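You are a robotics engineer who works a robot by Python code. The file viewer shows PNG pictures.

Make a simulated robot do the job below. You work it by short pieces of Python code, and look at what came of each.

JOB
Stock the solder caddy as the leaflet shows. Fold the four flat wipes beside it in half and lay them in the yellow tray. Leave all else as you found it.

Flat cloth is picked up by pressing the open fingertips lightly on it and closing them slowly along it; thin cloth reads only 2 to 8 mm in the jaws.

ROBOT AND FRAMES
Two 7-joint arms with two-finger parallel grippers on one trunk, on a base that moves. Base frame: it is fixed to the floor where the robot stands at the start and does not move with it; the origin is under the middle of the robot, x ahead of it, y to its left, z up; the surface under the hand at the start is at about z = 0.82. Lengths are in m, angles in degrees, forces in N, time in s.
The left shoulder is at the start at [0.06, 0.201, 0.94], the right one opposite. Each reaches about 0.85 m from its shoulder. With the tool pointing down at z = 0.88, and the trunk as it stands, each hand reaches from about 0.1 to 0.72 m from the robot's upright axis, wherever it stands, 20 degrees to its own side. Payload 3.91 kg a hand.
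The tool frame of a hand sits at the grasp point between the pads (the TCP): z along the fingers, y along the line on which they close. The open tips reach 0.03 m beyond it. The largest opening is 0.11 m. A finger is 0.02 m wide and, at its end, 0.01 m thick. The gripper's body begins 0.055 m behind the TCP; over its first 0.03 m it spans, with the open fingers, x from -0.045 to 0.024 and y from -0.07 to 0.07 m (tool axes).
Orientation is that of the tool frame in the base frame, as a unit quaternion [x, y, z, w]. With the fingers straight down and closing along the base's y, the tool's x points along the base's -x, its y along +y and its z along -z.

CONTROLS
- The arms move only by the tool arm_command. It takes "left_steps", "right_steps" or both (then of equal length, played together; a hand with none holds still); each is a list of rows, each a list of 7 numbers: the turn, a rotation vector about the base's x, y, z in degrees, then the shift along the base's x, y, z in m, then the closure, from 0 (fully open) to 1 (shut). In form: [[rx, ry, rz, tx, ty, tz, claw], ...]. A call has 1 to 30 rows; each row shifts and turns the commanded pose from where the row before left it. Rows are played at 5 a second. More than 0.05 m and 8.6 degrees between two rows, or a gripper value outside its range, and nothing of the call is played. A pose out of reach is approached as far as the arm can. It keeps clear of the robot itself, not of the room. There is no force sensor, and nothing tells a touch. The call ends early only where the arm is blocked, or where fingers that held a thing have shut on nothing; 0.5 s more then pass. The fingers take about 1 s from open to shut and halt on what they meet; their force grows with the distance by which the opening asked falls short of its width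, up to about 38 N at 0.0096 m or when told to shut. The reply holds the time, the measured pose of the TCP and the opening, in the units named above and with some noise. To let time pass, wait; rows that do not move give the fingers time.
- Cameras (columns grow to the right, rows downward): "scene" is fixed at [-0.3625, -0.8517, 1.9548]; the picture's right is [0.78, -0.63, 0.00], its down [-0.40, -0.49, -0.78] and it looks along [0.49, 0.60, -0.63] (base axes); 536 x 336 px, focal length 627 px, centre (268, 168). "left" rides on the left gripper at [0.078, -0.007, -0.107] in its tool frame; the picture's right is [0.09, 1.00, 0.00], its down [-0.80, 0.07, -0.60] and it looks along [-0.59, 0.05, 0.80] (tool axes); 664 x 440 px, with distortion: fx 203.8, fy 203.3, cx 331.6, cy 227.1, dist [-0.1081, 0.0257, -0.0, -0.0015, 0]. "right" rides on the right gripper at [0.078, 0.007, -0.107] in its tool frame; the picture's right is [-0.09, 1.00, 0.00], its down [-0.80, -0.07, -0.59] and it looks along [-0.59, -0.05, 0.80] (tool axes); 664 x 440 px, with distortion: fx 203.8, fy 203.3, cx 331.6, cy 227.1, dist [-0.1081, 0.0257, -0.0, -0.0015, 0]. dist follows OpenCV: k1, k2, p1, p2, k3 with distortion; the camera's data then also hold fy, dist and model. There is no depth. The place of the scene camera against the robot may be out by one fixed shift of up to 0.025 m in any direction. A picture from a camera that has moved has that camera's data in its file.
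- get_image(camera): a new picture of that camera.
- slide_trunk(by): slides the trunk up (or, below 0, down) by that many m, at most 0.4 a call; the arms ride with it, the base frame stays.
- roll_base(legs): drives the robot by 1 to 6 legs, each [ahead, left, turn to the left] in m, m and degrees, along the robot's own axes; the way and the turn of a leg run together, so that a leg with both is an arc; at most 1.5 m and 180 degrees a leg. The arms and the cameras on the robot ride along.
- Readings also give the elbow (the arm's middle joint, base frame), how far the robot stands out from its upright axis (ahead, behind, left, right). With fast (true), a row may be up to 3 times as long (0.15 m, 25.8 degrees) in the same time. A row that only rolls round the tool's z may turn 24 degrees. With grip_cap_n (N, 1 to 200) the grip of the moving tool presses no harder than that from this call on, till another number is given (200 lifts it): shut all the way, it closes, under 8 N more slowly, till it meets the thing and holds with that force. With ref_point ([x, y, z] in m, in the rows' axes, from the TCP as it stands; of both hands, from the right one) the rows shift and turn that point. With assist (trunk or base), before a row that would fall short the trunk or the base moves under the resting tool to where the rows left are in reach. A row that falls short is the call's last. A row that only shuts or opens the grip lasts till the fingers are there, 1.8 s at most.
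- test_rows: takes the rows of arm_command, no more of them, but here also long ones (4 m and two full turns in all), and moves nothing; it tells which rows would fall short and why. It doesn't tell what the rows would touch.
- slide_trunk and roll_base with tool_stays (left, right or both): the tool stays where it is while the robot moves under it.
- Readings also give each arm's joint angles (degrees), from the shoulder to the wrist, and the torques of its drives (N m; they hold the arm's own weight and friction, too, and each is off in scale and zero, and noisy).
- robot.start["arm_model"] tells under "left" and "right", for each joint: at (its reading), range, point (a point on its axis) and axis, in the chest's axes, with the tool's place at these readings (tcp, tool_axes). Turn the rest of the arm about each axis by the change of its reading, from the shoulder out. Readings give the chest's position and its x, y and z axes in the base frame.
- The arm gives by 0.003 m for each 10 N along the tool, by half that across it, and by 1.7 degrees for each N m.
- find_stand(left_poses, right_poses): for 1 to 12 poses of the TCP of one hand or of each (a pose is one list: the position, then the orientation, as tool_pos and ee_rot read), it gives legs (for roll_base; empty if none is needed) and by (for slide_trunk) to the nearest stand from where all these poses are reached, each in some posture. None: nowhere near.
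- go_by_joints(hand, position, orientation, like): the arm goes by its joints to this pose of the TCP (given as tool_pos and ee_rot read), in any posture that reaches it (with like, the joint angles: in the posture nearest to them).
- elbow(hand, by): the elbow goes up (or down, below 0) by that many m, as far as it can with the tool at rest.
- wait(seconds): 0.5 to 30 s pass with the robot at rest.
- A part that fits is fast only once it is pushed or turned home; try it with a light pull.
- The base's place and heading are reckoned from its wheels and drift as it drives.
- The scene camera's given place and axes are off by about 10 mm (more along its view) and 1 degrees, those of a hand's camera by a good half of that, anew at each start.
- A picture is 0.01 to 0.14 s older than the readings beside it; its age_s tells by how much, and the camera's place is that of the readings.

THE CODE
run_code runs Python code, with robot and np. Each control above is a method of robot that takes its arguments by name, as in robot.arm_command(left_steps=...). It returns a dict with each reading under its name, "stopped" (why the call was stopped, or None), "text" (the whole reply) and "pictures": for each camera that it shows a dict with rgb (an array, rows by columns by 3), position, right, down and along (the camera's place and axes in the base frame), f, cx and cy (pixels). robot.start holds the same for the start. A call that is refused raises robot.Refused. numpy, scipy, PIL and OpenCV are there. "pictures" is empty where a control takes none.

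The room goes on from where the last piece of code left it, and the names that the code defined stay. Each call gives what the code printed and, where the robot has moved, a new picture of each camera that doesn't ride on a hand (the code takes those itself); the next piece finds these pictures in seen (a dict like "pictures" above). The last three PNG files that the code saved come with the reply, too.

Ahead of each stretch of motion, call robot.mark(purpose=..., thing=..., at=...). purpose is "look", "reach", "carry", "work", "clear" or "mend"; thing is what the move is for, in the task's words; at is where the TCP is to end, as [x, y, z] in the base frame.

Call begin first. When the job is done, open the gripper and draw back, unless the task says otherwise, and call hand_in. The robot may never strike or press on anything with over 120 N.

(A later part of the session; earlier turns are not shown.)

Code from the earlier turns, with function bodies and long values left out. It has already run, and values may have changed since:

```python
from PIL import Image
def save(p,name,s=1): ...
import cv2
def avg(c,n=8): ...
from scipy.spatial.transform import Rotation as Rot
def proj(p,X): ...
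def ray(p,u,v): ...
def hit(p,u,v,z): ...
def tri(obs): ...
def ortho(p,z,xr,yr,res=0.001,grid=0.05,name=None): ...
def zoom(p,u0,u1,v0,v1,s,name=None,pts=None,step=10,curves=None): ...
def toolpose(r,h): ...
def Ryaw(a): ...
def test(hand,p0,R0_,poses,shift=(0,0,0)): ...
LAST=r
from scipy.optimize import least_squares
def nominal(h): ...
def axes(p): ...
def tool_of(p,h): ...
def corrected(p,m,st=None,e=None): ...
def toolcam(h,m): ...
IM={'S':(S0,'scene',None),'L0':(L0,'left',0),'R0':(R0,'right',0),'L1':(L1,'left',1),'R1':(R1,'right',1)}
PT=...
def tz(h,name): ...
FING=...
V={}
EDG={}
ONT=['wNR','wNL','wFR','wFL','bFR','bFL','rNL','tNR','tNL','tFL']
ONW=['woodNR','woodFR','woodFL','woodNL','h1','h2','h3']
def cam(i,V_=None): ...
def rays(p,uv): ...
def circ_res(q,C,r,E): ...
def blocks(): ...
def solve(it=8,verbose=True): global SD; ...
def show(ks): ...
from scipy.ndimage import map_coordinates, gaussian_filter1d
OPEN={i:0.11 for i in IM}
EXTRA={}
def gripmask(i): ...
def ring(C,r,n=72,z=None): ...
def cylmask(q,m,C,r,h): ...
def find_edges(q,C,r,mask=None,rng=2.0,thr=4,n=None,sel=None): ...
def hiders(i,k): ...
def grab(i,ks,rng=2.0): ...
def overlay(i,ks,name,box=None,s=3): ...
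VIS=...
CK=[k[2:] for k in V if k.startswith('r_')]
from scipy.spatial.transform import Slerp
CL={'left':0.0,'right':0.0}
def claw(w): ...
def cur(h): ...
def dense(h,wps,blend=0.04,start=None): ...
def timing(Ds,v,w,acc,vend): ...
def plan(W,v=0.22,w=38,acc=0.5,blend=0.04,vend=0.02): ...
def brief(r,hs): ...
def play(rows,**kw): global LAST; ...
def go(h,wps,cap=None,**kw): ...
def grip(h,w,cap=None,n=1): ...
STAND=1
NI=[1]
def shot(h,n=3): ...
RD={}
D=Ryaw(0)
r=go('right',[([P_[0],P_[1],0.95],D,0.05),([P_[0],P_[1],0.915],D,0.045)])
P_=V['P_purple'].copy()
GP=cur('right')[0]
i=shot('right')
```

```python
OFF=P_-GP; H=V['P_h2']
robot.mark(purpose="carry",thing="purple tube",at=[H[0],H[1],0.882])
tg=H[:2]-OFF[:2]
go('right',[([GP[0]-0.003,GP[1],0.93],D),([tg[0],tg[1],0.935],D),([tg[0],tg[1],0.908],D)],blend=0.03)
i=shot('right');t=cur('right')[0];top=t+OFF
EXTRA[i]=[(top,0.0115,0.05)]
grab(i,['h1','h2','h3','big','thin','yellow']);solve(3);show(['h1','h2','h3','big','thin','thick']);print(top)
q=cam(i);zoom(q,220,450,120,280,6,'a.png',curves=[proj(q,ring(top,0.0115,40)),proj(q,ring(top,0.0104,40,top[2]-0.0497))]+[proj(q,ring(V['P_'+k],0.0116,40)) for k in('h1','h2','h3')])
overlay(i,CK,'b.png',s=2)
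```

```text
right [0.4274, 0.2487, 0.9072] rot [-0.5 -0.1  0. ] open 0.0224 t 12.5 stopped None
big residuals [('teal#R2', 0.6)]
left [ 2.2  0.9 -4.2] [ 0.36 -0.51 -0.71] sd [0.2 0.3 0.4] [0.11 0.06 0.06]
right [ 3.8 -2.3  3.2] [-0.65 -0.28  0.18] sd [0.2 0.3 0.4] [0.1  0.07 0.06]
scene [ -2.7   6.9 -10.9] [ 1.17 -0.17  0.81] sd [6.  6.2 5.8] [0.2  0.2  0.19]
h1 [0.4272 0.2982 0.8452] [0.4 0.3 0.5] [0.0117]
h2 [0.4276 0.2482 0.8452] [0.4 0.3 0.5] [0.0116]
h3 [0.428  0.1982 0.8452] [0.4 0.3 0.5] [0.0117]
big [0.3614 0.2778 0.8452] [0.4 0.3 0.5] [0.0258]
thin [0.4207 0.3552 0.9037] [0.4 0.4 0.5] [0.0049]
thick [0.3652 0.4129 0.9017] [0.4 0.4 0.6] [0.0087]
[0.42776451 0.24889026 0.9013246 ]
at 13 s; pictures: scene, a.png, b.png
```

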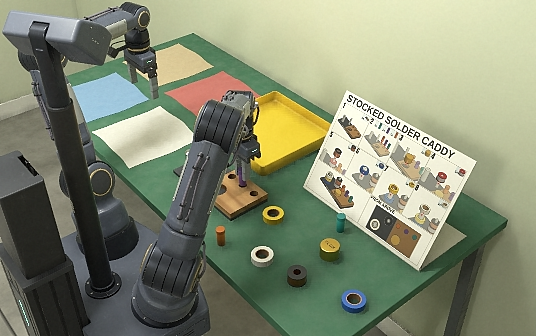

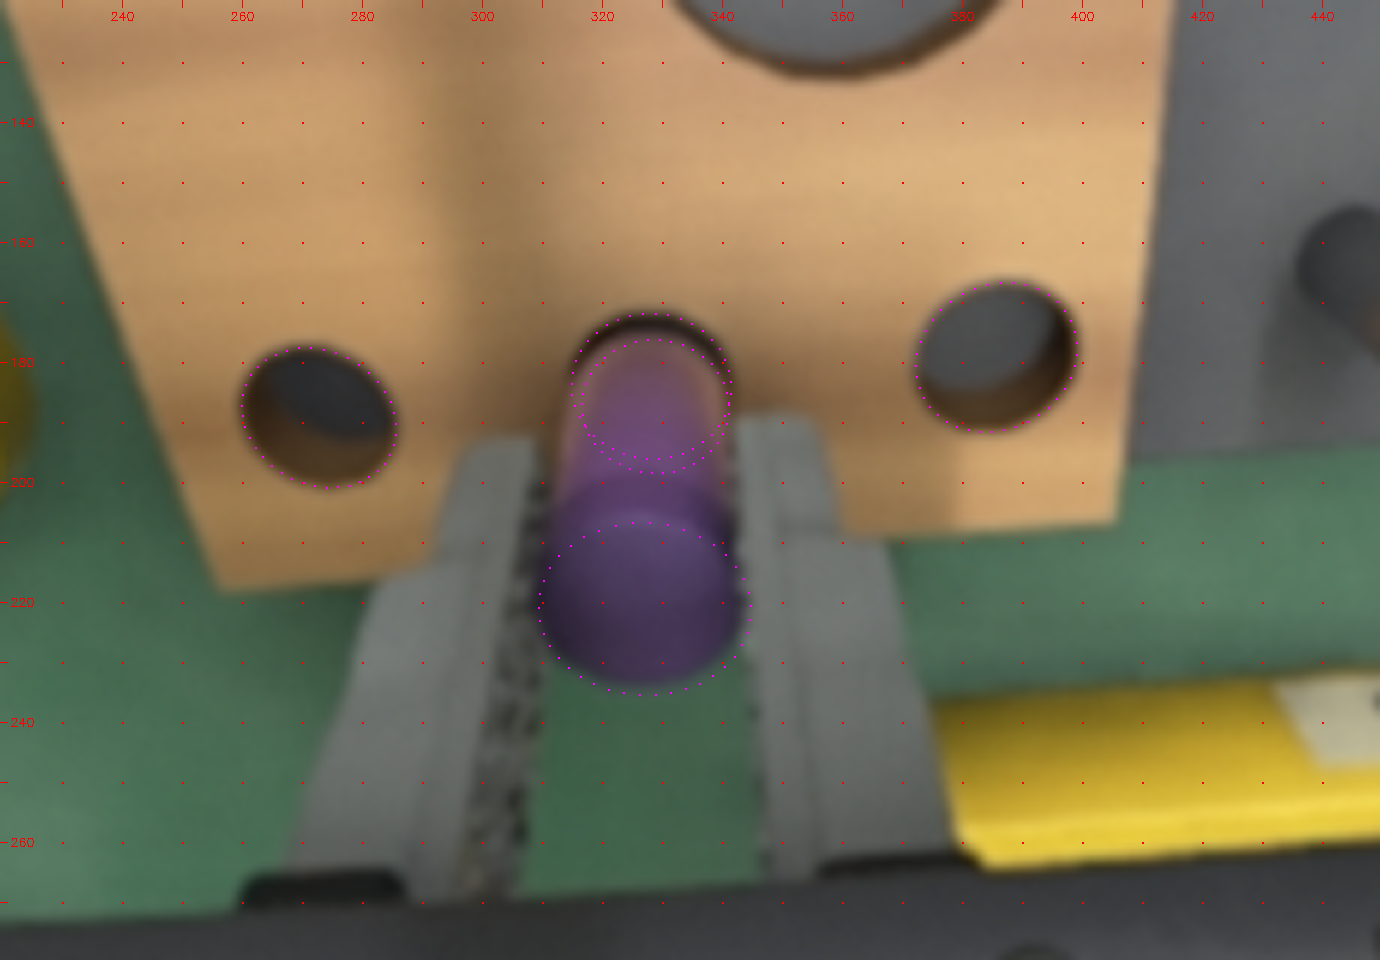

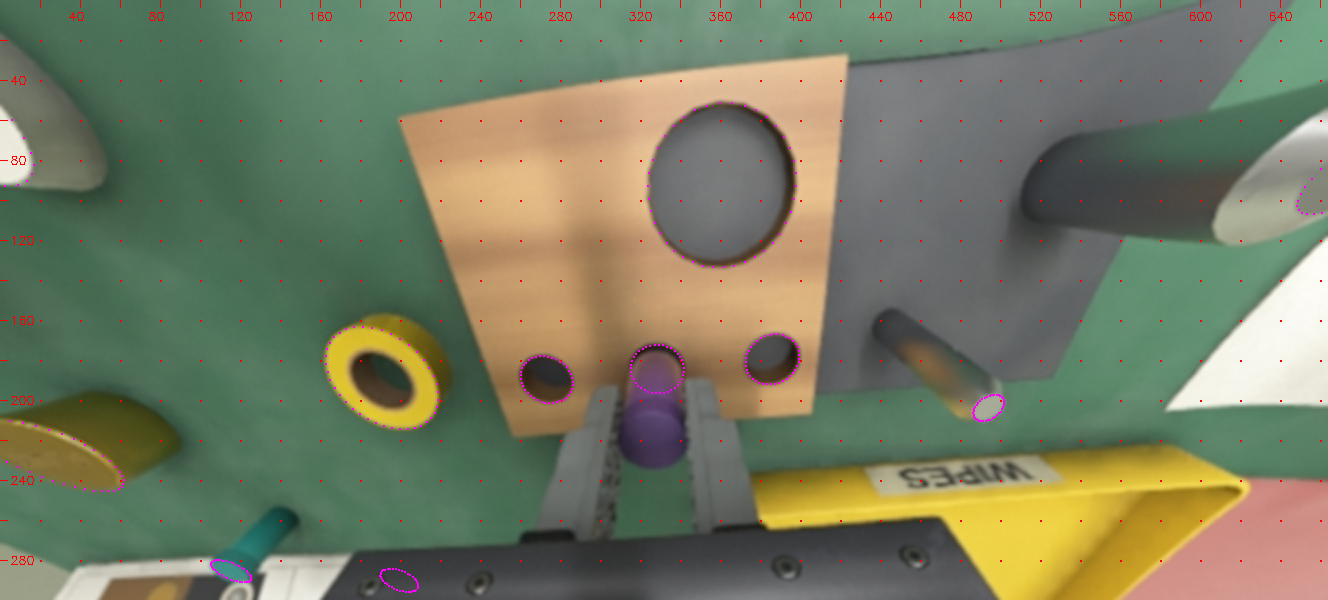

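```python
def now(h):
    p=robot.get_image(camera=h)['pictures'][h]; t,Rt=tool_of(p,h); return t,Rot.from_matrix(Rt)
t,Rt=now('right');print(t,(Rt*D.inv()).as_rotvec(degrees=True),(V['e_'+i][:3]*1e3).round(2),np.degrees(V['e_'+i][3:]).round(2))
def fitcirc(i,C0,r,free=(0,1),mask='grip',rngs=(3,1.5),sel=None,fitr=False,thr=3):
    q=cam(i); C=np.array(C0,float); m=gripmask(i) if isinstance(mask,str) else mask
    for rng in rngs:
        uv,nr=find_edges(q,C,r,m,rng,thr=thr,sel=sel,n=72)
        if len(uv)<6: print('few edges',len(uv)); return C,r
        E=(uv,rays(q,uv),nr)
        def f(x):
            c=C.copy();c[list(free)]=x[:len(free)];return circ_res(q,c,x[-1] if fitr else r,E)
        s=least_squares(f,np.r_[C[list(free)],[r] if fitr else []],loss='soft_l1',f_scale=0.3,x_scale=1e-3)
        C[list(free)]=s.x[:len(free)]
        if fitr:r=s.x[-1]
    print('  fit',C.round(4),round(r,4),'n',len(uv),'rms',np.sqrt(np.mean(s.fun**2)).round(2))
    return C,r
for j in('R3','R4'):
    tt,_=tool_of(IM[j][0],'right')
    for free in((0,1),(0,1,2)):
        C,_=fitcirc(j,tt+OFF,0.0115,free,mask=None,thr=2);print(j,free,((C-tt)*1e3).round(2))
a=zoom(IM['R3'][0],295,360,165,245,11);b=zoom(IM['R4'][0],295,360,165,245,11)
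Image.fromarray(np.clip(np.hstack([a,b])*1.6,0,255).astype(np.uint8)).save('a.png')
```

```text
[0.42727287 0.24859033 0.90725964] [-0.55013909  0.00966095 -0.07048089] [ 0.   -0.   -0.16] [-0.01  0.   -0.02]
  fit [0.5395 0.0775 0.8686] 0.0115 n 69 rms 0.41
R3 (0, 1) [ 0.68 -0.21 -5.88]
  fit [0.538  0.0777 0.8706] 0.0115 n 69 rms 0.32
R3 (0, 1, 2) [-0.76 -0.02 -3.85]
  fit [0.4265 0.2484 0.9014] 0.0115 n 64 rms 0.38
R4 (0, 1) [-0.75 -0.16 -5.88]
  fit [0.4254 0.2486 0.9029] 0.0115 n 66 rms 0.38
R4 (0, 1, 2) [-1.85 -0.02 -4.39]
at 13 s; pictures: a.png
```

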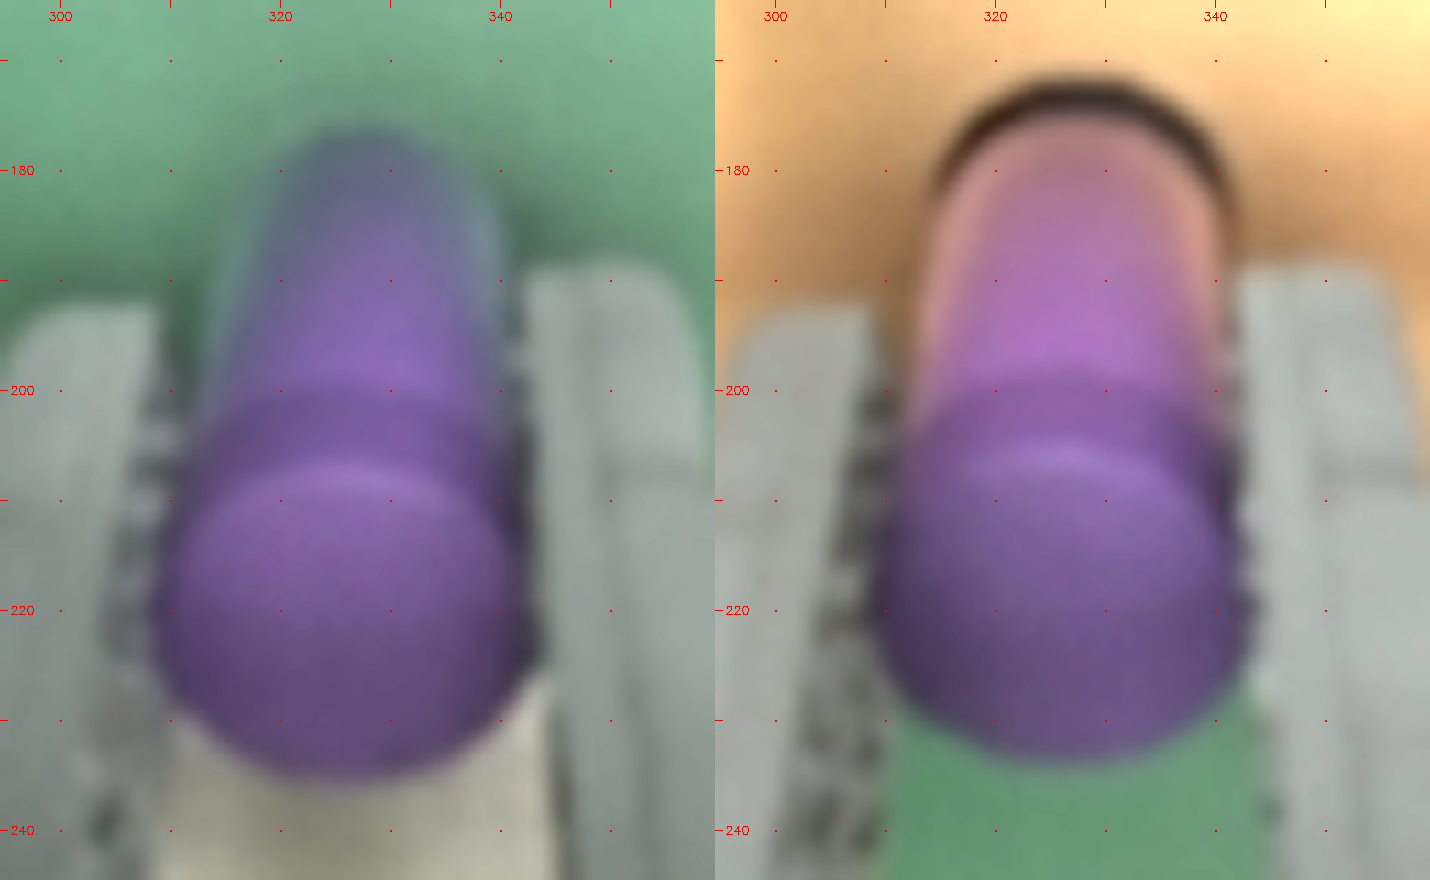

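```python
def cur(h): return now(h)
_play=play
CMD={'right':[np.array([0.4274,0.2482,0.9074]),Rot.from_rotvec([-0.3,0,0],degrees=True)*D],'left':list(now('left'))}
def play(rows,**kw):
    r=_play(rows,**kw)
    for h in rows:
        for row in rows[h]:
            CMD[h][0]=CMD[h][0]+np.asarray(row[3:6]);CMD[h][1]=Rot.from_rotvec(row[:3],degrees=True)*CMD[h][1]
        t,Rt=now(h);print('   settled',t.round(4),'minus cmd',((t-CMD[h][0])*1e3).round(1),(Rt*CMD[h][1].inv()).as_rotvec(degrees=True).round(2))
    return r
def cur(h): return now(h)[0],CMD[h][1]
H=V['P_h2']
go('right',[([H[0]+0.0001,H[1]+0.0001,0.884],D)],v=0.05)
print(LAST['right_joint torques'])
i=shot('right');q=cam(i);t=now('right')[0];top=t+OFF
zoom(q,220,450,120,280,6,'a.png',curves=[proj(q,ring(top,0.0115,40))]+[proj(q,ring(V['P_'+k],0.0116,40)) for k in('h1','h2','h3')]);
```

```text
right [0.4273, 0.2484, 0.8881] rot [0.1 0.  0.1] open 0.0224 t 13.4 stopped None
   settled [0.4273 0.2484 0.8881] minus cmd [-0.6  0.5  3.9] [0.04 0.08 0.  ]
[-3.16, -10.6, 0.41, -3.54, 0.08, -0.13, -0.01]
at 13 s; pictures: scene, a.png
```

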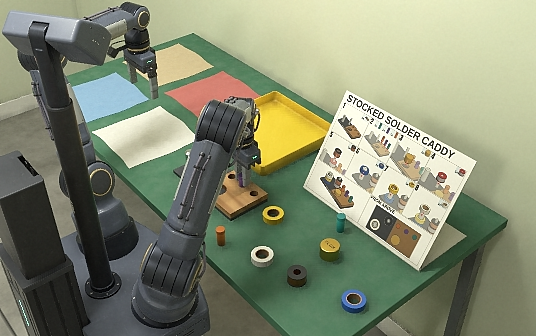

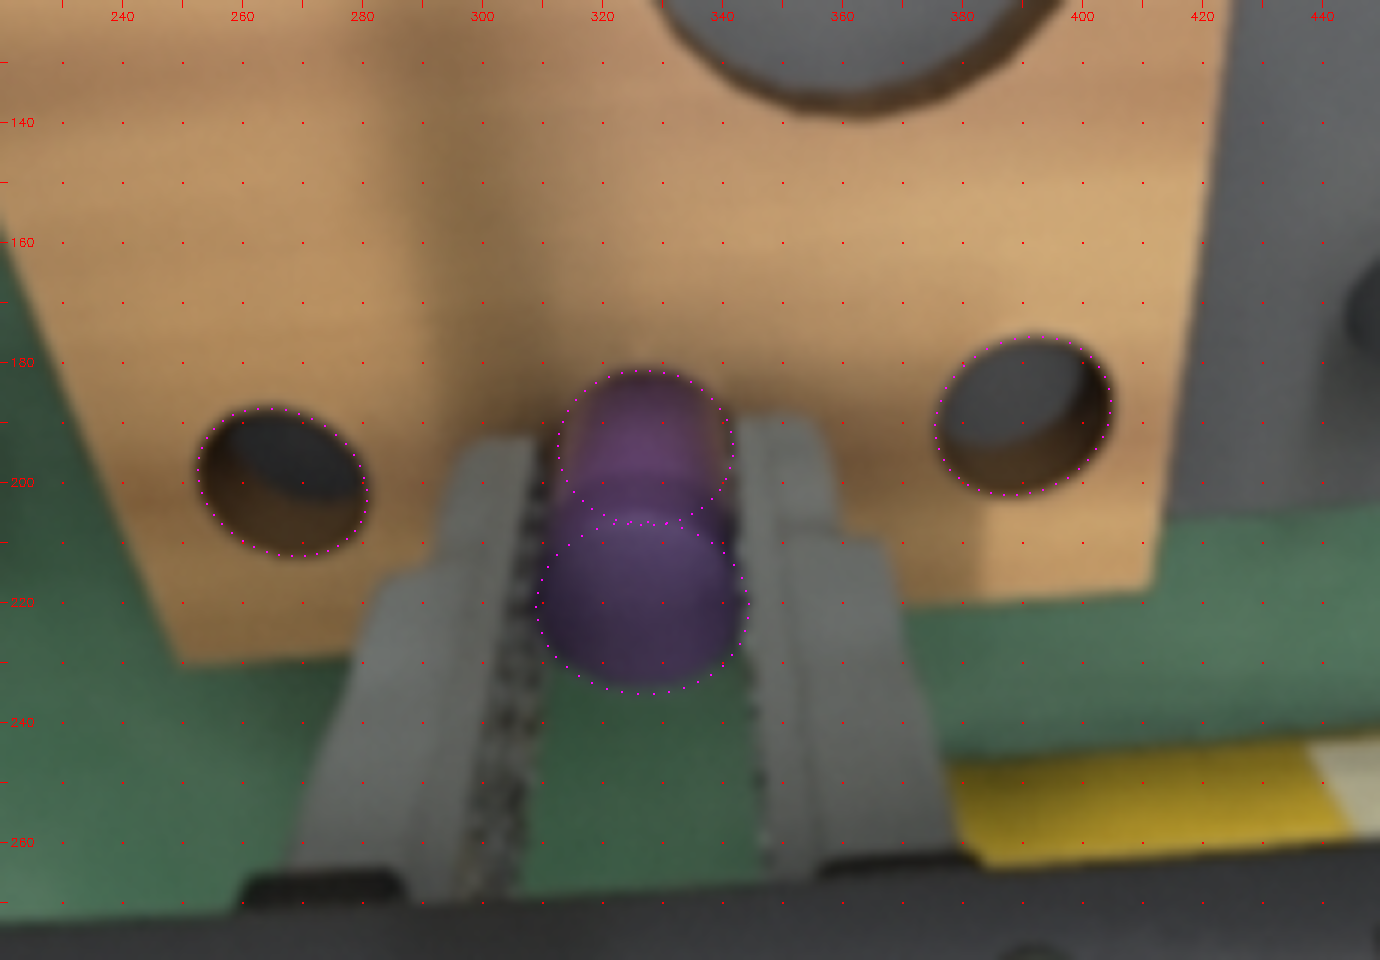

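```python
for j,k,sel in(('R1','big',lambda d:d[1]>0.012),('R0','big',lambda d:d[1]>0.012),('L1','big',lambda d:d[1]<-0.012),('R5','h3',lambda d:d[0]*0.7-d[1]*0.7>0.006),('R5','h1',lambda d:d[0]*0.8+d[1]*0.6>0.006),('R4','h1',lambda d:d[0]*0.8+d[1]*0.6>0.006)):
    C=V['P_'+k].copy();C[2]=0.828
    print(j,k);fitcirc(j,C,V['r_'+k][0],(2,),sel=sel,thr=2)
show(['plateNL','plateFL','zt','zw'])
# tube height from the bottoms on the table
for j,k,sel in(('R2','teal',lambda d:-d[0]*0.4+d[1]*0.9>0.005),('L0','orange',lambda d:d[1]>0.005),('L1','purple',lambda d:d[1]>0.005),('L0','purple',lambda d:d[1]*0.8-d[0]*0.6>0.005)):
    C=V['P_'+k].copy();C[2]=0.819
    print(j,k);fitcirc(j,C,0.0104,(2,),sel=sel,thr=2)
print(RD['R4']['right_joint torques'],RD['R5']['right_joint torques'])
print(now('right')[0])
```

```text
R1 big
  fit [0.3614 0.2778 0.8298] 0.0258 n 25 rms 0.14
R0 big
  fit [0.3614 0.2778 0.8298] 0.0258 n 25 rms 0.15
L1 big
  fit [0.3614 0.2778 0.8297] 0.0258 n 24 rms 0.26
R5 h3
  fit [0.428  0.1982 0.8301] 0.0117 n 21 rms 0.22
R5 h1
  fit [0.4272 0.2982 0.8309] 0.0117 n 23 rms 0.19
R4 h1
  fit [0.4272 0.2982 0.8307] 0.0117 n 22 rms 0.13
plateNL [0.3255 0.4516 0.8273] [0.8 0.8 1.7] []
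plateFL [0.453  0.4537 0.8286] [1.2 0.9 1.8] []
zt [0.819] [1.4] []
zw [0.8452] [0.5] []
R2 teal
  fit [ 0.5279 -0.04    0.8183] 0.0104 n 24 rms 0.21
L0 orange
  fit [0.2588 0.1212 0.8194] 0.0104 n 25 rms 0.12
L1 purple
  fit [0.5393 0.078  0.8183] 0.0104 n 25 rms 0.24
L0 purple
  fit [0.5393 0.078  0.819 ] 0.0104 n 24 rms 0.13
[-3.72, -16.23, 0.63, -5.0, 0.01, 0.04, -0.01] [-3.16, -10.6, 0.41, -3.54, 0.08, -0.13, -0.01]
[0.42725293 0.24837494 0.88808889]
at 13 s; pictures: none, as the robot has not moved
```

```python
BIAS={'right':np.array([-0.0005,0.0004,0]),'left':np.zeros(3)}
def cur(h): return CMD[h][0]+BIAS[h],CMD[h][1]
def free(h): BIAS[h]=now(h)[0]-CMD[h][0]
robot.mark(purpose="clear",thing="purple tube",at=[0.4276,0.248,0.93])
play({'right':np.array([[0,0,0,0,0,0.003,claw(0.034)],[0,0,0,0,0,0,claw(0.04)],[0,0,0,0,0,0,claw(0.04)]])})
P_=V['P_teal'].copy();c=cur('right')[0]
robot.mark(purpose="reach",thing="teal tube",at=[P_[0],P_[1],0.874])
go('right',[([c[0],c[1],0.945],D,0.04),([P_[0],P_[1],0.945],D,0.045),([P_[0],P_[1],0.874],D)],blend=0.03)
i=shot('right');q=cam(i)
C,_=fitcirc(i,P_,0.0115);print(C-now('right')[0])
overlay(i,['teal','flux'],'a.png',s=2)
```

```text
right [0.4276, 0.2485, 0.8873] rot [0.  0.1 0.1] open 0.0403 t 14.5 stopped None
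   settled [0.4275 0.2483 0.8873] minus cmd [-0.3  0.5  0.2] [-0.03  0.16 -0.01]
right [0.5281, -0.041, 0.8742] rot [0.1 0.2 0.1] open 0.0436 t 17.4 stopped None
   settled [ 0.528  -0.0411  0.8742] minus cmd [-0.5 -0.7  0.2] [0.07 0.24 0.04]
  fit [ 0.5278 -0.0395  0.8681] 0.0115 n 71 rms 0.4
[-0.00016994  0.00161602 -0.00602805]
at 17 s; pictures: scene, a.png
```

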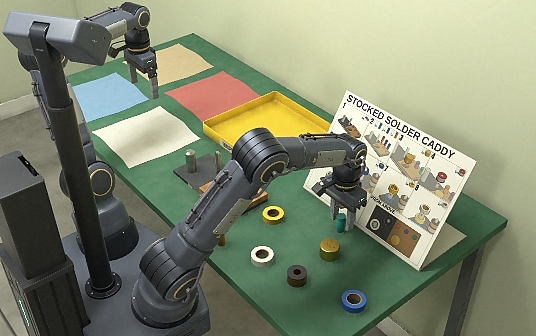

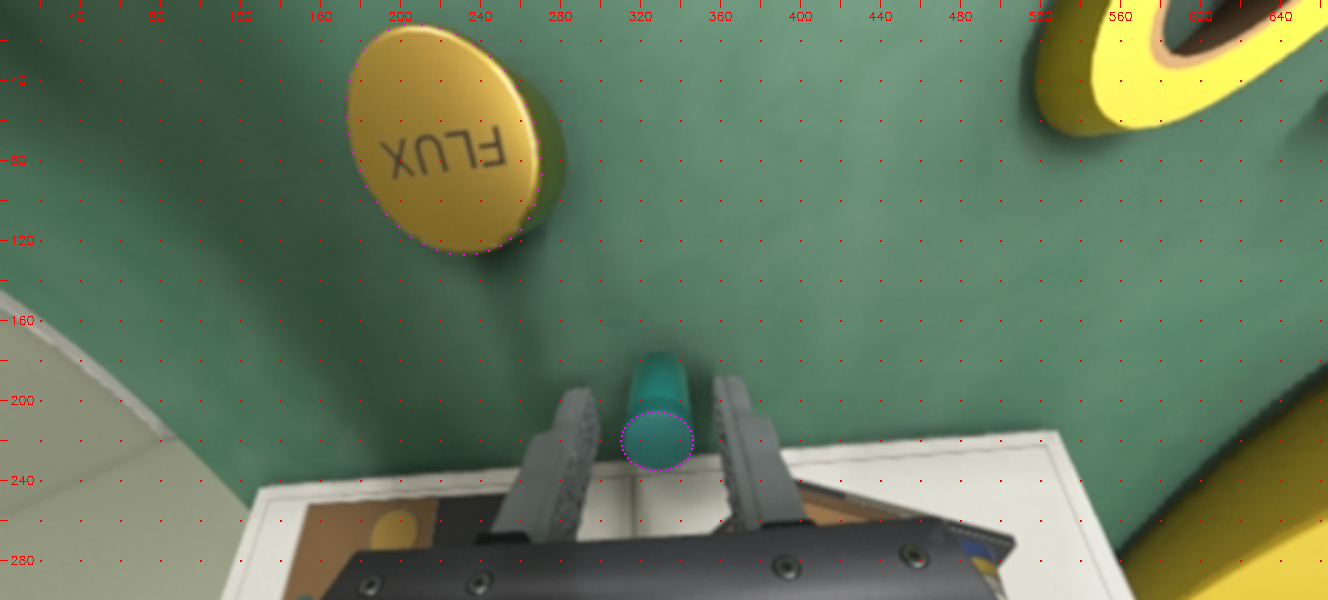

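```python
play({'right':np.array([[0,0,0,0,0.0012,0,claw(0.036)],[0,0,0,0,0,0,1]])},grip_cap_n=15)
GP=now('right')[0];i0=shot('right');C0,_=fitcirc(i0,P_,0.0115,mask=None,thr=2);OFF=C0-GP;print('OFF',OFF)
H=V['P_h3'];tg=H[:2]-[OFF[0],0];BIAS['right']=np.array([-0.0004,0.0004,0])
robot.mark(purpose="carry",thing="teal tube",at=[H[0],H[1],0.888])
c=cur('right')[0]
go('right',[([c[0],c[1],0.935],D),([tg[0],tg[1],0.94],D),([tg[0],tg[1],0.91],D)],blend=0.03)
i=shot('right');t=now('right')[0]
C,_=fitcirc(i,t+OFF+[0,0,-0.0018],0.0115,mask=None,thr=2);print('in hand',C-t,'hole',H)
q=cam(i);zoom(q,220,450,120,280,6,'a.png',curves=[proj(q,ring(C,0.0115,40)),proj(q,ring(C,0.0104,40,C[2]-0.05))]+[proj(q,ring(V['P_'+k],0.0116,40)) for k in('h1','h3')]);
```

```text
right [0.5283, -0.04, 0.8745] rot [ 0.  -0.1  0.1] open 0.0224 t 18.9 stopped None
   settled [ 0.5283 -0.0401  0.8745] minus cmd [-0.1 -0.9  0.5] [-0.04 -0.   -0.  ]
  fit [ 0.5282 -0.0403  0.8681] 0.0115 n 59 rms 0.52
OFF [-8.31754936e-05 -2.07390783e-04 -6.36305608e-03]
STOPPED time: 20.9
left_tool_pos: [0.3636, 0.6389, 1.032]
left_ee_rot: [0.0, 1.0, -0.001, -0.001]
left_opening: 0.1099
left_joint angles: [13.8, 1.0, -3.1, 86.7, -19.1, 86.6, -16.8]
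left_joint torques: [-1.74, -7.97, 1.5, -6.96, -0.06, 0.02, 0.06]
left_elbow: [0.064, 0.548, 1.257]
right_tool_pos: [0.451, 0.1419, 0.9396]
right_ee_rot: [-0.001, 1.0, -0.002, 0.0]
right_opening: 0.0
right_joint angles: [-25.9, 27.0, -2.2, 91.2, -18.5, 71.2, 31.4]
right_joint torques: [-3.89, -13.37, 0.67, -5.31, -0.07, 0.11, 0.01]
right_elbow: [0.197, -0.012, 1.246]
right joints allow a turn about the tool's z of: [200.0, -220.0]
trunk travel left (down, up): [-0.384, 0.206]
robot x, y, heading: [-0.0021, 0.2293, -0.1]
stands out: [0.5, 0.29, 0.48, 0.31]
chest position: [0.0005, 0.2302, 0.9398]
chest axes: [[1.0, 0.001, -0.0014], [-0.001, 1.0, -0.0006], [0.0014, 0.0006, 1.0]]
stopped in row 8 (right hand): the held thing left the tool; the commanded pose is now the measured one
right [0.451, 0.1419, 0.9396] rot [-0.2  0.   0.1] open 0.0 t 20.9 stopped stopped in row 8 (right hand): the held thing left the tool; the commanded pose is now the measured one
   settled [0.4513 0.1415 0.9395] minus cmd [ 22.8 -56.2  29.5] [-0.25  0.1   0.  ]
  fit [0.4524 0.1418 0.9313] 0.0115 n 23 rms 0.6
in hand [ 0.00096447  0.00032972 -0.00816306] hole [0.42801665 0.19815612 0.84516933]
at 22 s; pictures: scene, a.png
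```

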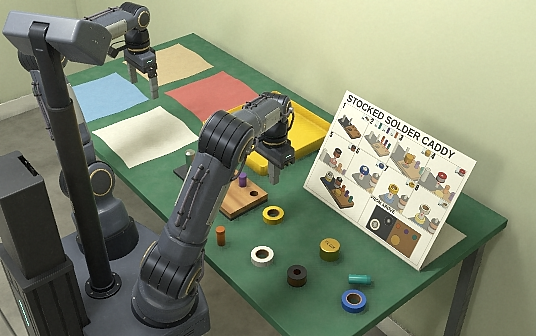

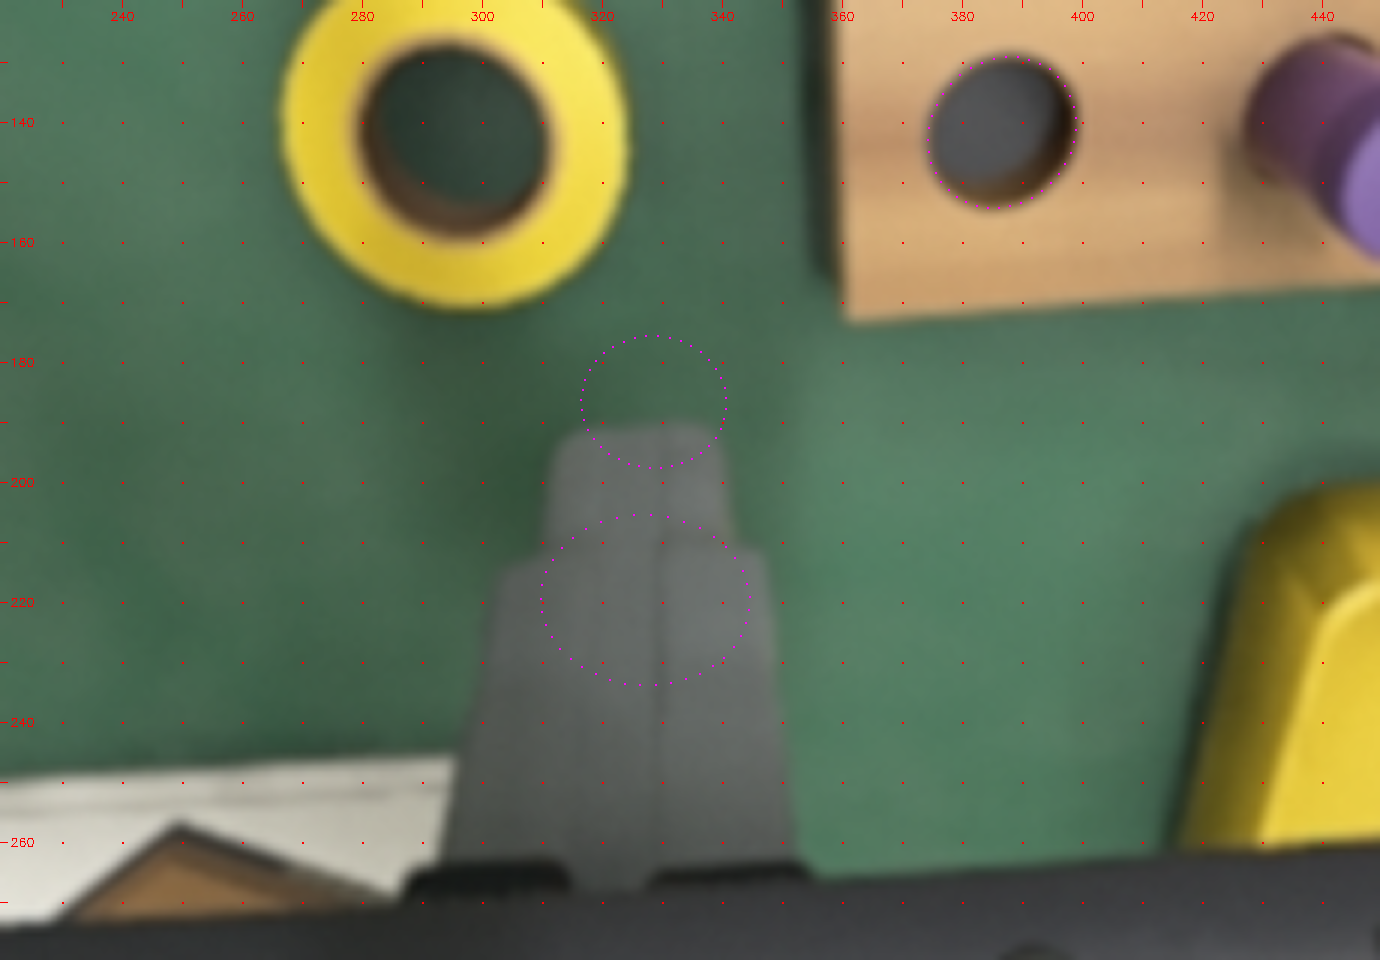

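```python
CMD['right']=list(now('right'));BIAS['right']=np.zeros(3)
a=zoom(IM['R3'][0],280,375,160,275,7);b=zoom(IM[i0][0],280,375,160,275,7)
Image.fromarray(np.clip(np.hstack([a,b])*1.5,0,255).astype(np.uint8)).save('a.png')
S2=avg('scene',8);IM['S2']=(S2,'scene',None)
zoom(S2,300,420,220,330,9,'b.png')
overlay(i,CK,'c.png',s=2)
print(i0,i,RD[i0]['text'])
```

```text
R7 R8 time: 18.9
left_tool_pos: [0.3636, 0.6386, 1.0322]
left_ee_rot: [0.0, 1.0, -0.001, -0.001]
left_opening: 0.1099
left_joint angles: [13.8, 0.9, -3.1, 86.7, -19.1, 86.5, -16.8]
left_joint torques: [-1.87, -7.58, 1.66, -7.29, -0.05, 0.01, 0.03]
left_elbow: [0.064, 0.548, 1.257]
right_tool_pos: [0.5283, -0.04, 0.8745]
right_ee_rot: [-0.001, 1.0, 0.0, 0.001]
right_opening: 0.0224
right_joint angles: [-2.7, 32.9, -7.3, 81.6, -17.7, 65.4, 4.0]
right_joint torques: [-4.8, -16.36, 0.51, -4.41, -0.01, 0.41, 0.08]
right_elbow: [0.243, -0.061, 1.209]
right joints allow a turn about the tool's z of: [220.0, -190.0]
trunk travel left (down, up): [-0.384, 0.206]
robot x, y, heading: [-0.0021, 0.2293, -0.1]
stands out: [0.57, 0.29, 0.48, 0.35]
chest position: [0.0006, 0.2299, 0.9398]
chest axes: [[1.0, 0.0011, -0.0016], [-0.0011, 1.0, -0.0002], [0.0016, 0.0003, 1.0]]
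at 22 s; pictures: a.png, b.png, c.png
```

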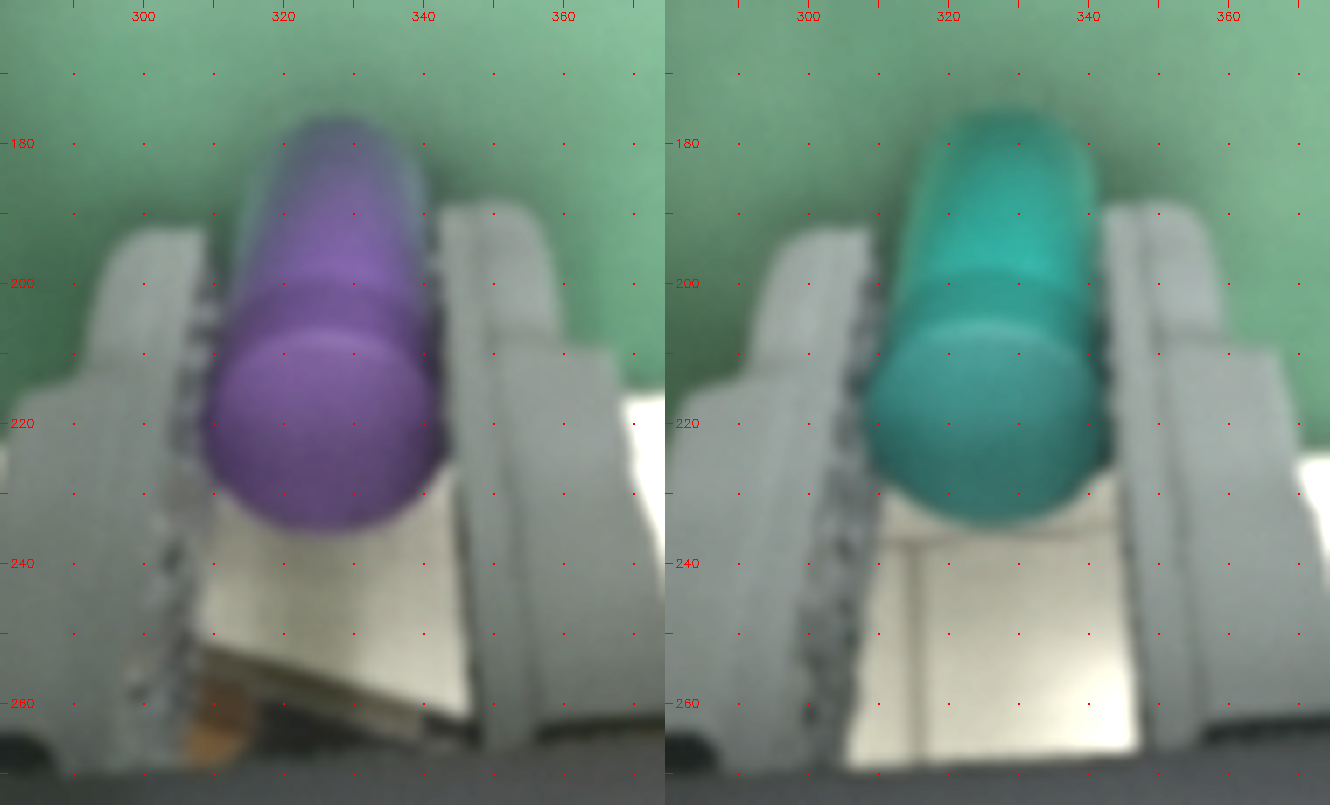

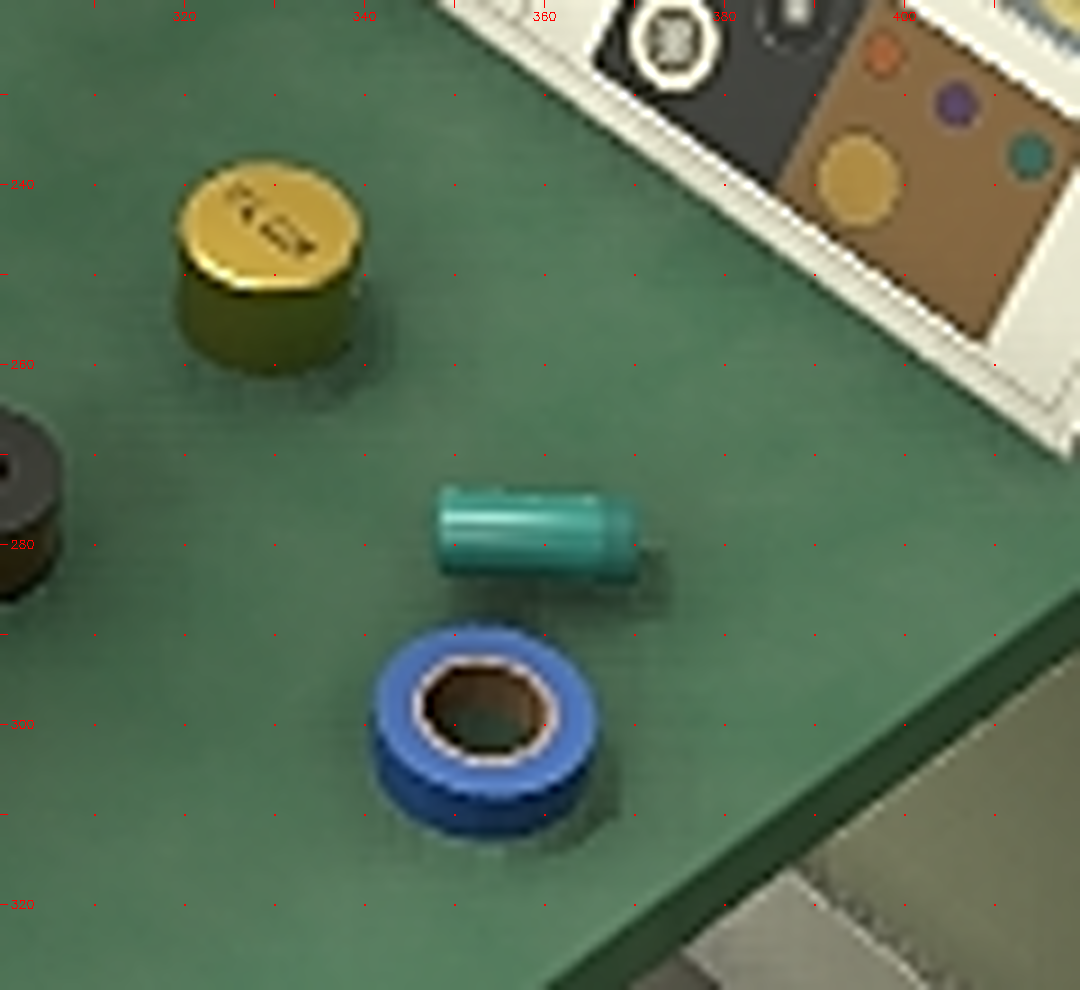

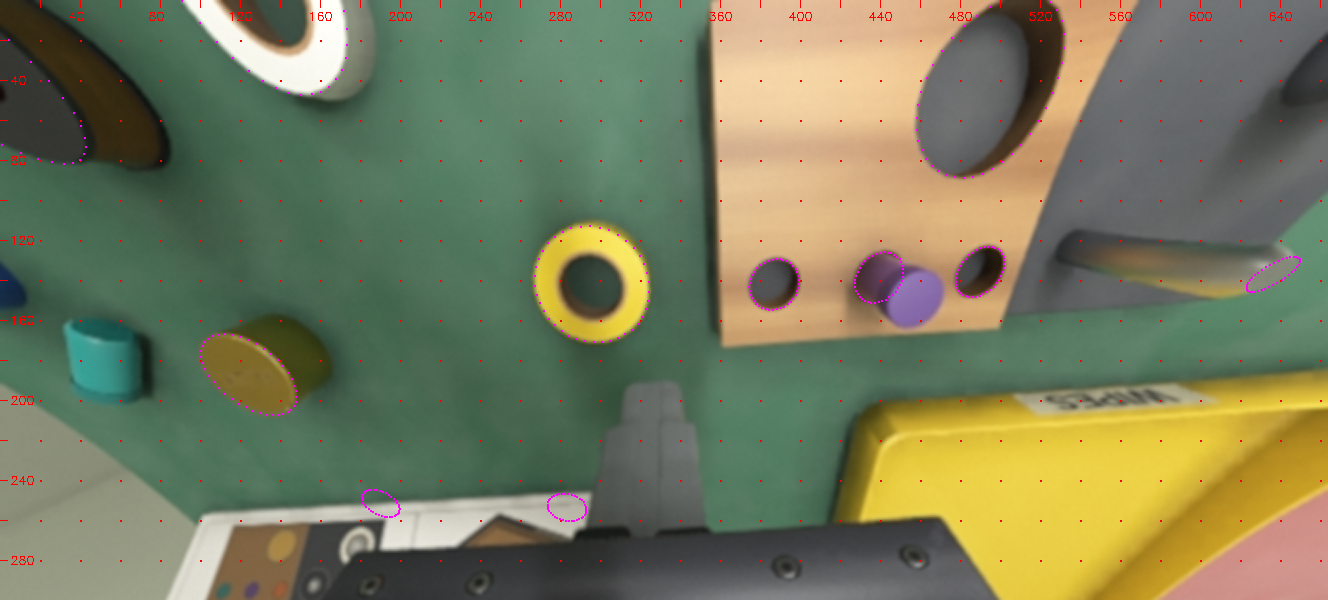

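```python
qs=cam('S2')
b_=hit(qs,348.3,278.2,0.829);c_=hit(qs,370.3,279.5,0.830);a_=(c_-b_);print(b_,c_,np.linalg.norm(a_),np.degrees(np.arctan2(a_[1],a_[0])))
def RT(psi,al): return Rot.from_euler('z',psi,degrees=True)*Rot.from_euler('y',al,degrees=True)*D
def cylcurves(q,b,a,segs=((0,0.0104),(0.042,0.0115),(0.05,0.0115))):
    a=a/np.linalg.norm(a);u=np.cross(a,[0.01,0.02,1.]) if abs(a[2])<0.9 else np.cross(a,[1,0,0.]);u/=np.linalg.norm(u);w=np.cross(a,u);t=np.linspace(0,2*np.pi,40)[:,None]
    return [proj(q,b+s*a+r*(np.cos(t)*u+np.sin(t)*w)) for s,r in segs]
q=cam('R8');zoom(q,10,110,130,220,8,'a.png',curves=cylcurves(q,b_,a_))
psi=np.degrees(np.arctan2(a_[1],a_[0]));a_/=np.linalg.norm(a_)
def gpose(b,a,al,s=0.027,clear=0.002):
    psi=np.degrees(np.arctan2(a[1],a[0]));R=RT(psi,al);M=R.as_matrix()
    ah=np.r_[a[:2]/np.linalg.norm(a[:2]),0]
    corner=b+ah*s;corner[2]=0.8187+clear
    return corner-M@np.array([-0.01,0,0.03]),R
p0,R0_=cur('right')
for al in(35,40,45,50):
    g,Rg=gpose(b_,a_,al)
    print(al,g.round(3),test('right',p0,R0_,[([0.46,-0.1,0.97],RT(psi/2,al/2)),(g+[0,0,0.06],Rg),(g,Rg),(g+[0,0,0.1],Rg),([0.41,0.1,0.95],RT(0,al-80)),([0.41,0.198,0.87],RT(0,al-90))]))
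```

```text
[ 0.41577061 -0.18084943  0.829     ] [ 0.45212764 -0.21806865  0.83      ] 0.052039446594512775 -45.67137815418263
35 [ 0.441 -0.207  0.851] every row is in reach
40 [ 0.443 -0.208  0.85 ] right hand would fall short: row 4 (row 4: joint 6 at its end (1 is at the shoulder); short by 0.043 m and 0.0 degrees; another posture of the arm reaches the last pose; with assist the robot looks for a place from which the rows are in reach)
45 [ 0.445 -0.21   0.849] right hand would fall short: row 2, 3, 4, 5 (row 2: joint 6 at its end (1 is at the shoulder); short by 0.033 m and 8.0 degrees; another posture of the arm reaches the last pose; with assist the robot looks for a place from which the rows are in reach)
50 [ 0.446 -0.212  0.848] right hand would fall short: row 2, 3, 4, 5 (row 2: joint 6 at its end (1 is at the shoulder); short by 0.062 m and 16.0 degrees; another posture of the arm reaches the last pose; with assist the robot looks for a place from which the rows are in reach)
at 22 s; pictures: scene, a.png
```

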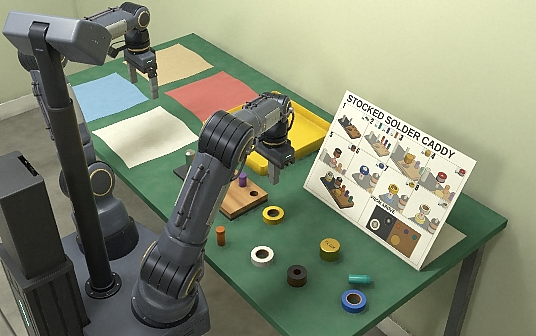

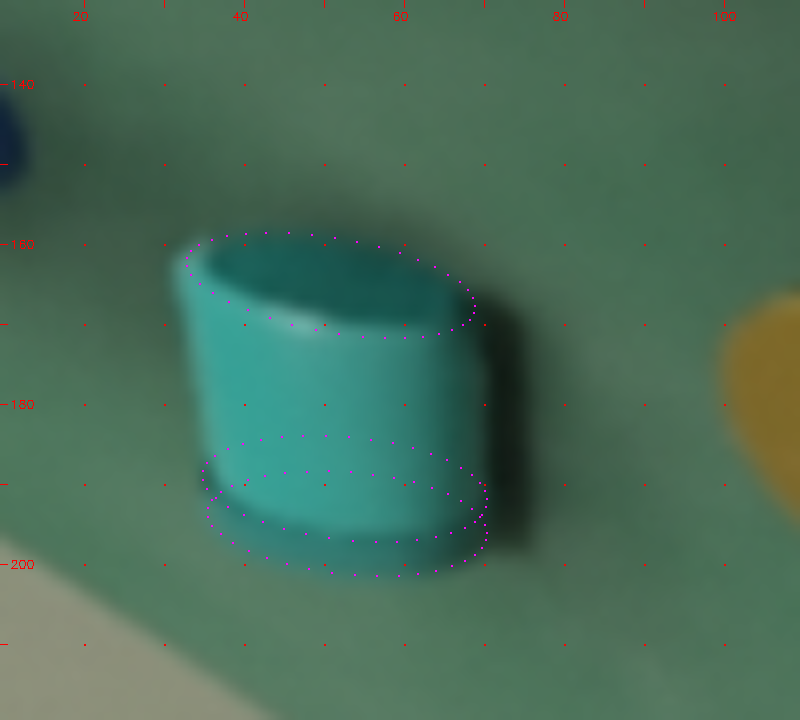

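```python
g,Rg=gpose(b_,a_,40)
robot.mark(purpose="mend",thing="teal tube (fallen)",at=list(g))
hov=g+[0.004,-0.004,0.04]
go('right',[([0.447,-0.13,0.93],RT(psi*0.8,29),0.042),(hov,Rg,0.042)],blend=0.05)
i=shot('right');q=cam(i)
zoom(q,250,410,110,280,6,'a.png',curves=cylcurves(q,b_,a_));overlay(i,CK,'b.png',s=2)
```

```text
right [0.4462, -0.2129, 0.8898] rot [ 16.   37.7 -43.8] open 0.0419 t 24.1 stopped None
   settled [ 0.4468 -0.2127  0.8903] minus cmd [ 0.  -0.2  0.2] [-0.1  -0.03 -0.15]
at 24 s; pictures: scene, a.png, b.png
```

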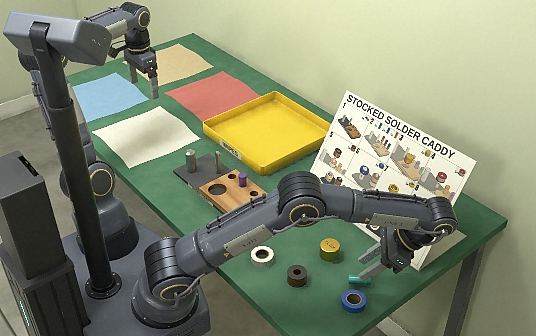

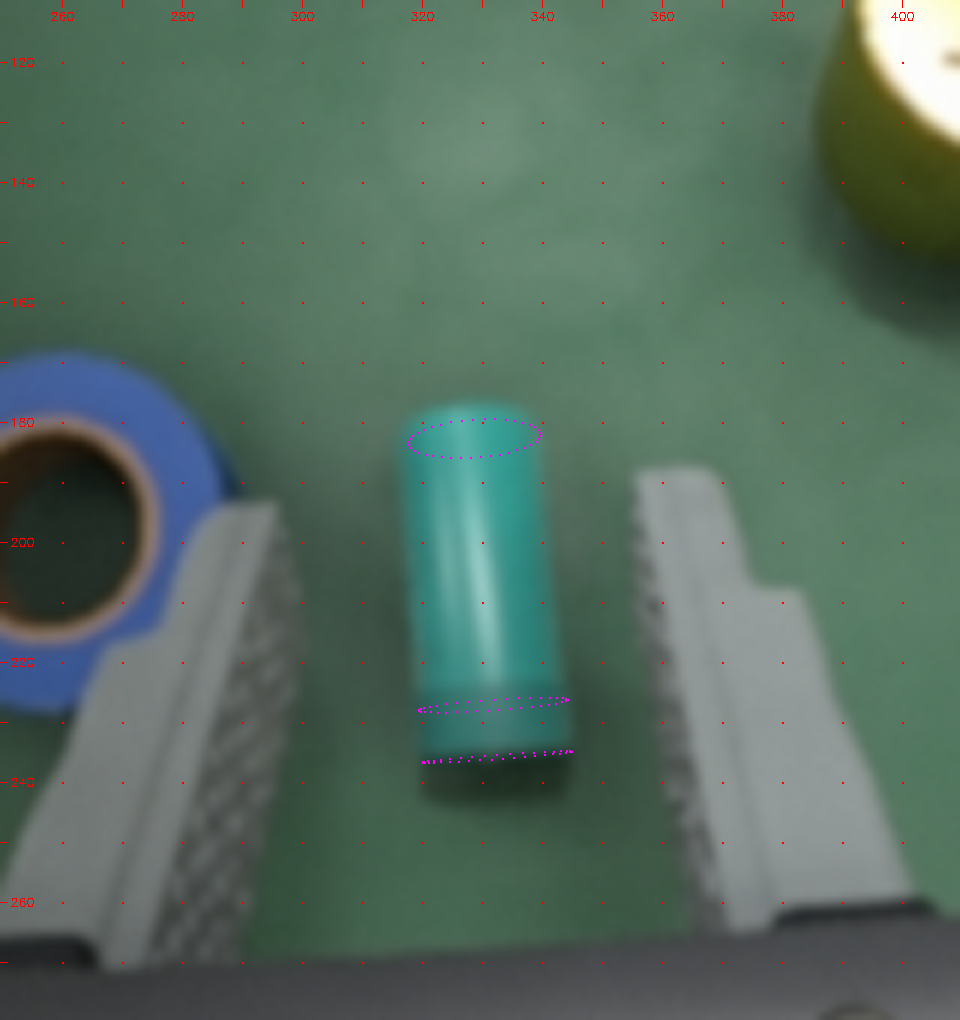

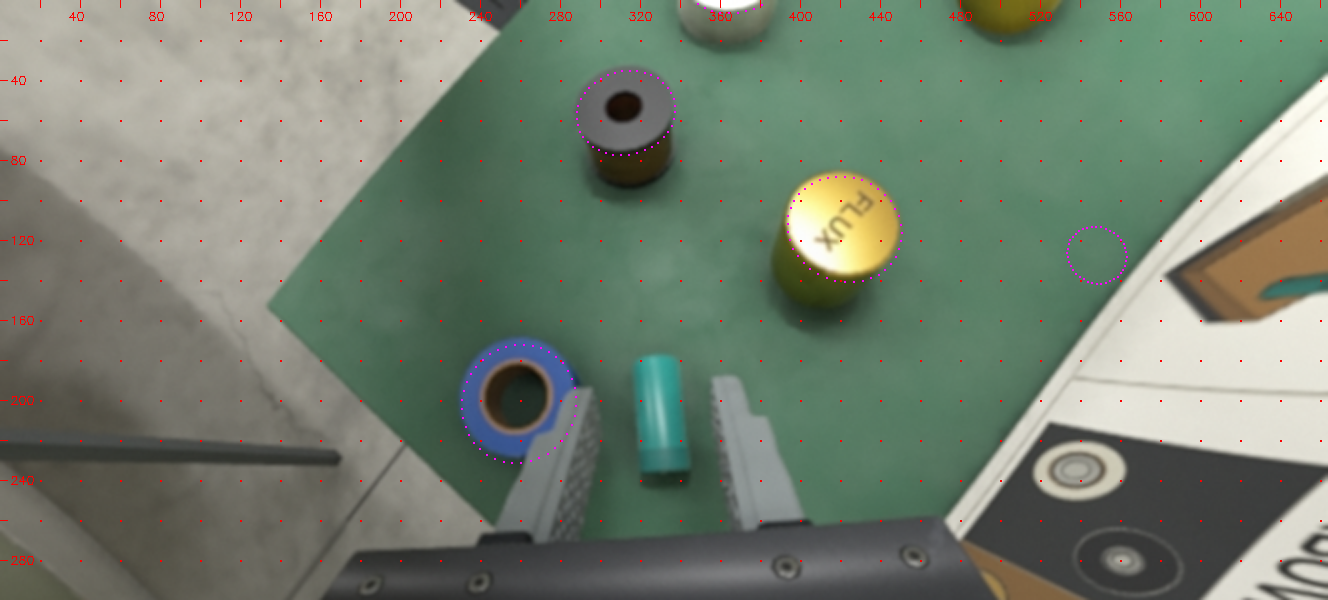

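```python
V['fo']=np.zeros(4)
_blocks=blocks
def blocks():
    B=[b for b in _blocks() if not b[2].startswith('fing')]
    for h in FING:
        def f(W,C,h=h):
            o=W['fo'];X=np.array([a for a,b in FING[h]]);X=X+np.c_[o[0]+np.sign(X[:,0])*o[1],np.sign(X[:,1])*o[2],np.full(4,o[3])]
            return (proj(toolcam(h,W['m_'+h]),X)-[b for a,b in FING[h]]).ravel()/0.5
        B.append((['m_'+h,'fo'],f,'fing'+h))
    B.append((['fo'],lambda W,C:W['fo']/np.array([.002,.0007,.0004,.002]),'prior'))
    return B
EXTRA['R8']=[(np.array([0.4276,0.2482,0.88]),0.0115,0.035)]
grab('R8',['h1','h3','big','yellow','white','flux','black']);grab('R6',['flux','yellow','teal'])
grab('R9',['blue','black','flux'],5);solve(4);grab('R9',['blue','black','flux'],2);solve(4)
show(['fo','zt','zw','e_R9']+CK)
overlay('R9',CK,'b.png',s=2)
```

```text
big residuals [('teal#R2', 0.6), ('flux#R6', 0.7), ('flux#R9', 1.0)]
left [ 2.1  2.4 -6.9] [ 0.38 -0.49 -0.7 ] sd [0.2 0.7 0.9] [0.1  0.06 0.06]
right [ 3.9 -0.9  0.6] [-0.63 -0.28  0.19] sd [0.2 0.7 0.9] [0.09 0.05 0.05]
scene [ -2.8   5.3 -11.3] [ 1.19 -0.19  0.82] sd [5.9 6.1 5.2] [0.2  0.19 0.19]
big residuals [('teal#R2', 0.6), ('flux#R6', 0.6), ('flux#R9', 1.0)]
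left [ 2.1  2.4 -7. ] [ 0.38 -0.49 -0.7 ] sd [0.2 0.7 0.9] [0.1  0.06 0.06]
right [ 3.9 -0.9  0.5] [-0.62 -0.28  0.19] sd [0.2 0.7 0.9] [0.09 0.05 0.05]
scene [ -2.8   5.3 -11.4] [ 1.19 -0.19  0.82] sd [5.9 6.1 5.2] [0.2  0.19 0.19]
fo [ 0.0001 -0.0001  0.0003 -0.0022] [0.8 0.2 0.3 1.2] []
zt [0.8223] [1.6] []
zw [0.8483] [0.9] []
e_R9 [ 0.0002 -0.0002  0.0001  0.0003 -0.0003  0.0001] [0.4 0.4 0.3 1.  1.  0.9] []
h1 [0.4266 0.2983 0.8484] [0.7 0.3 0.9] [0.0117]
h2 [0.427  0.2483 0.8483] [0.6 0.3 0.9] [0.0116]
h3 [0.4274 0.1983 0.8483] [0.6 0.3 0.9] [0.0117]
big [0.3608 0.2779 0.8484] [0.6 0.3 0.9] [0.0258]
yellow [0.4238 0.1113 0.8386] [0.6 0.3 0.9] [0.0282]
white [0.3047 0.0116 0.8387] [0.6 0.3 0.9] [0.0284]
blue [ 0.376  -0.2356  0.8383] [0.6 0.5 0.8] [0.0282]
flux [ 0.4425 -0.0861  0.855 ] [0.6 0.4 0.8] [0.0247]
black [ 0.3248 -0.0962  0.848 ] [0.6 0.4 0.9] [0.0239]
purple [0.5385 0.0783 0.8717] [0.7 0.3 0.9] [0.0115]
teal [ 0.5271 -0.0394  0.8713] [0.7 0.3 0.9] [0.0117]
orange [0.2582 0.1214 0.8726] [0.6 1.4 1.6] [0.0116]
thick [0.3647 0.4129 0.9048] [0.7 0.4 0.9] [0.0087]
thin [0.4201 0.3552 0.9068] [0.7 0.3 0.9] [0.0049]
at 24 s; pictures: b.png
```

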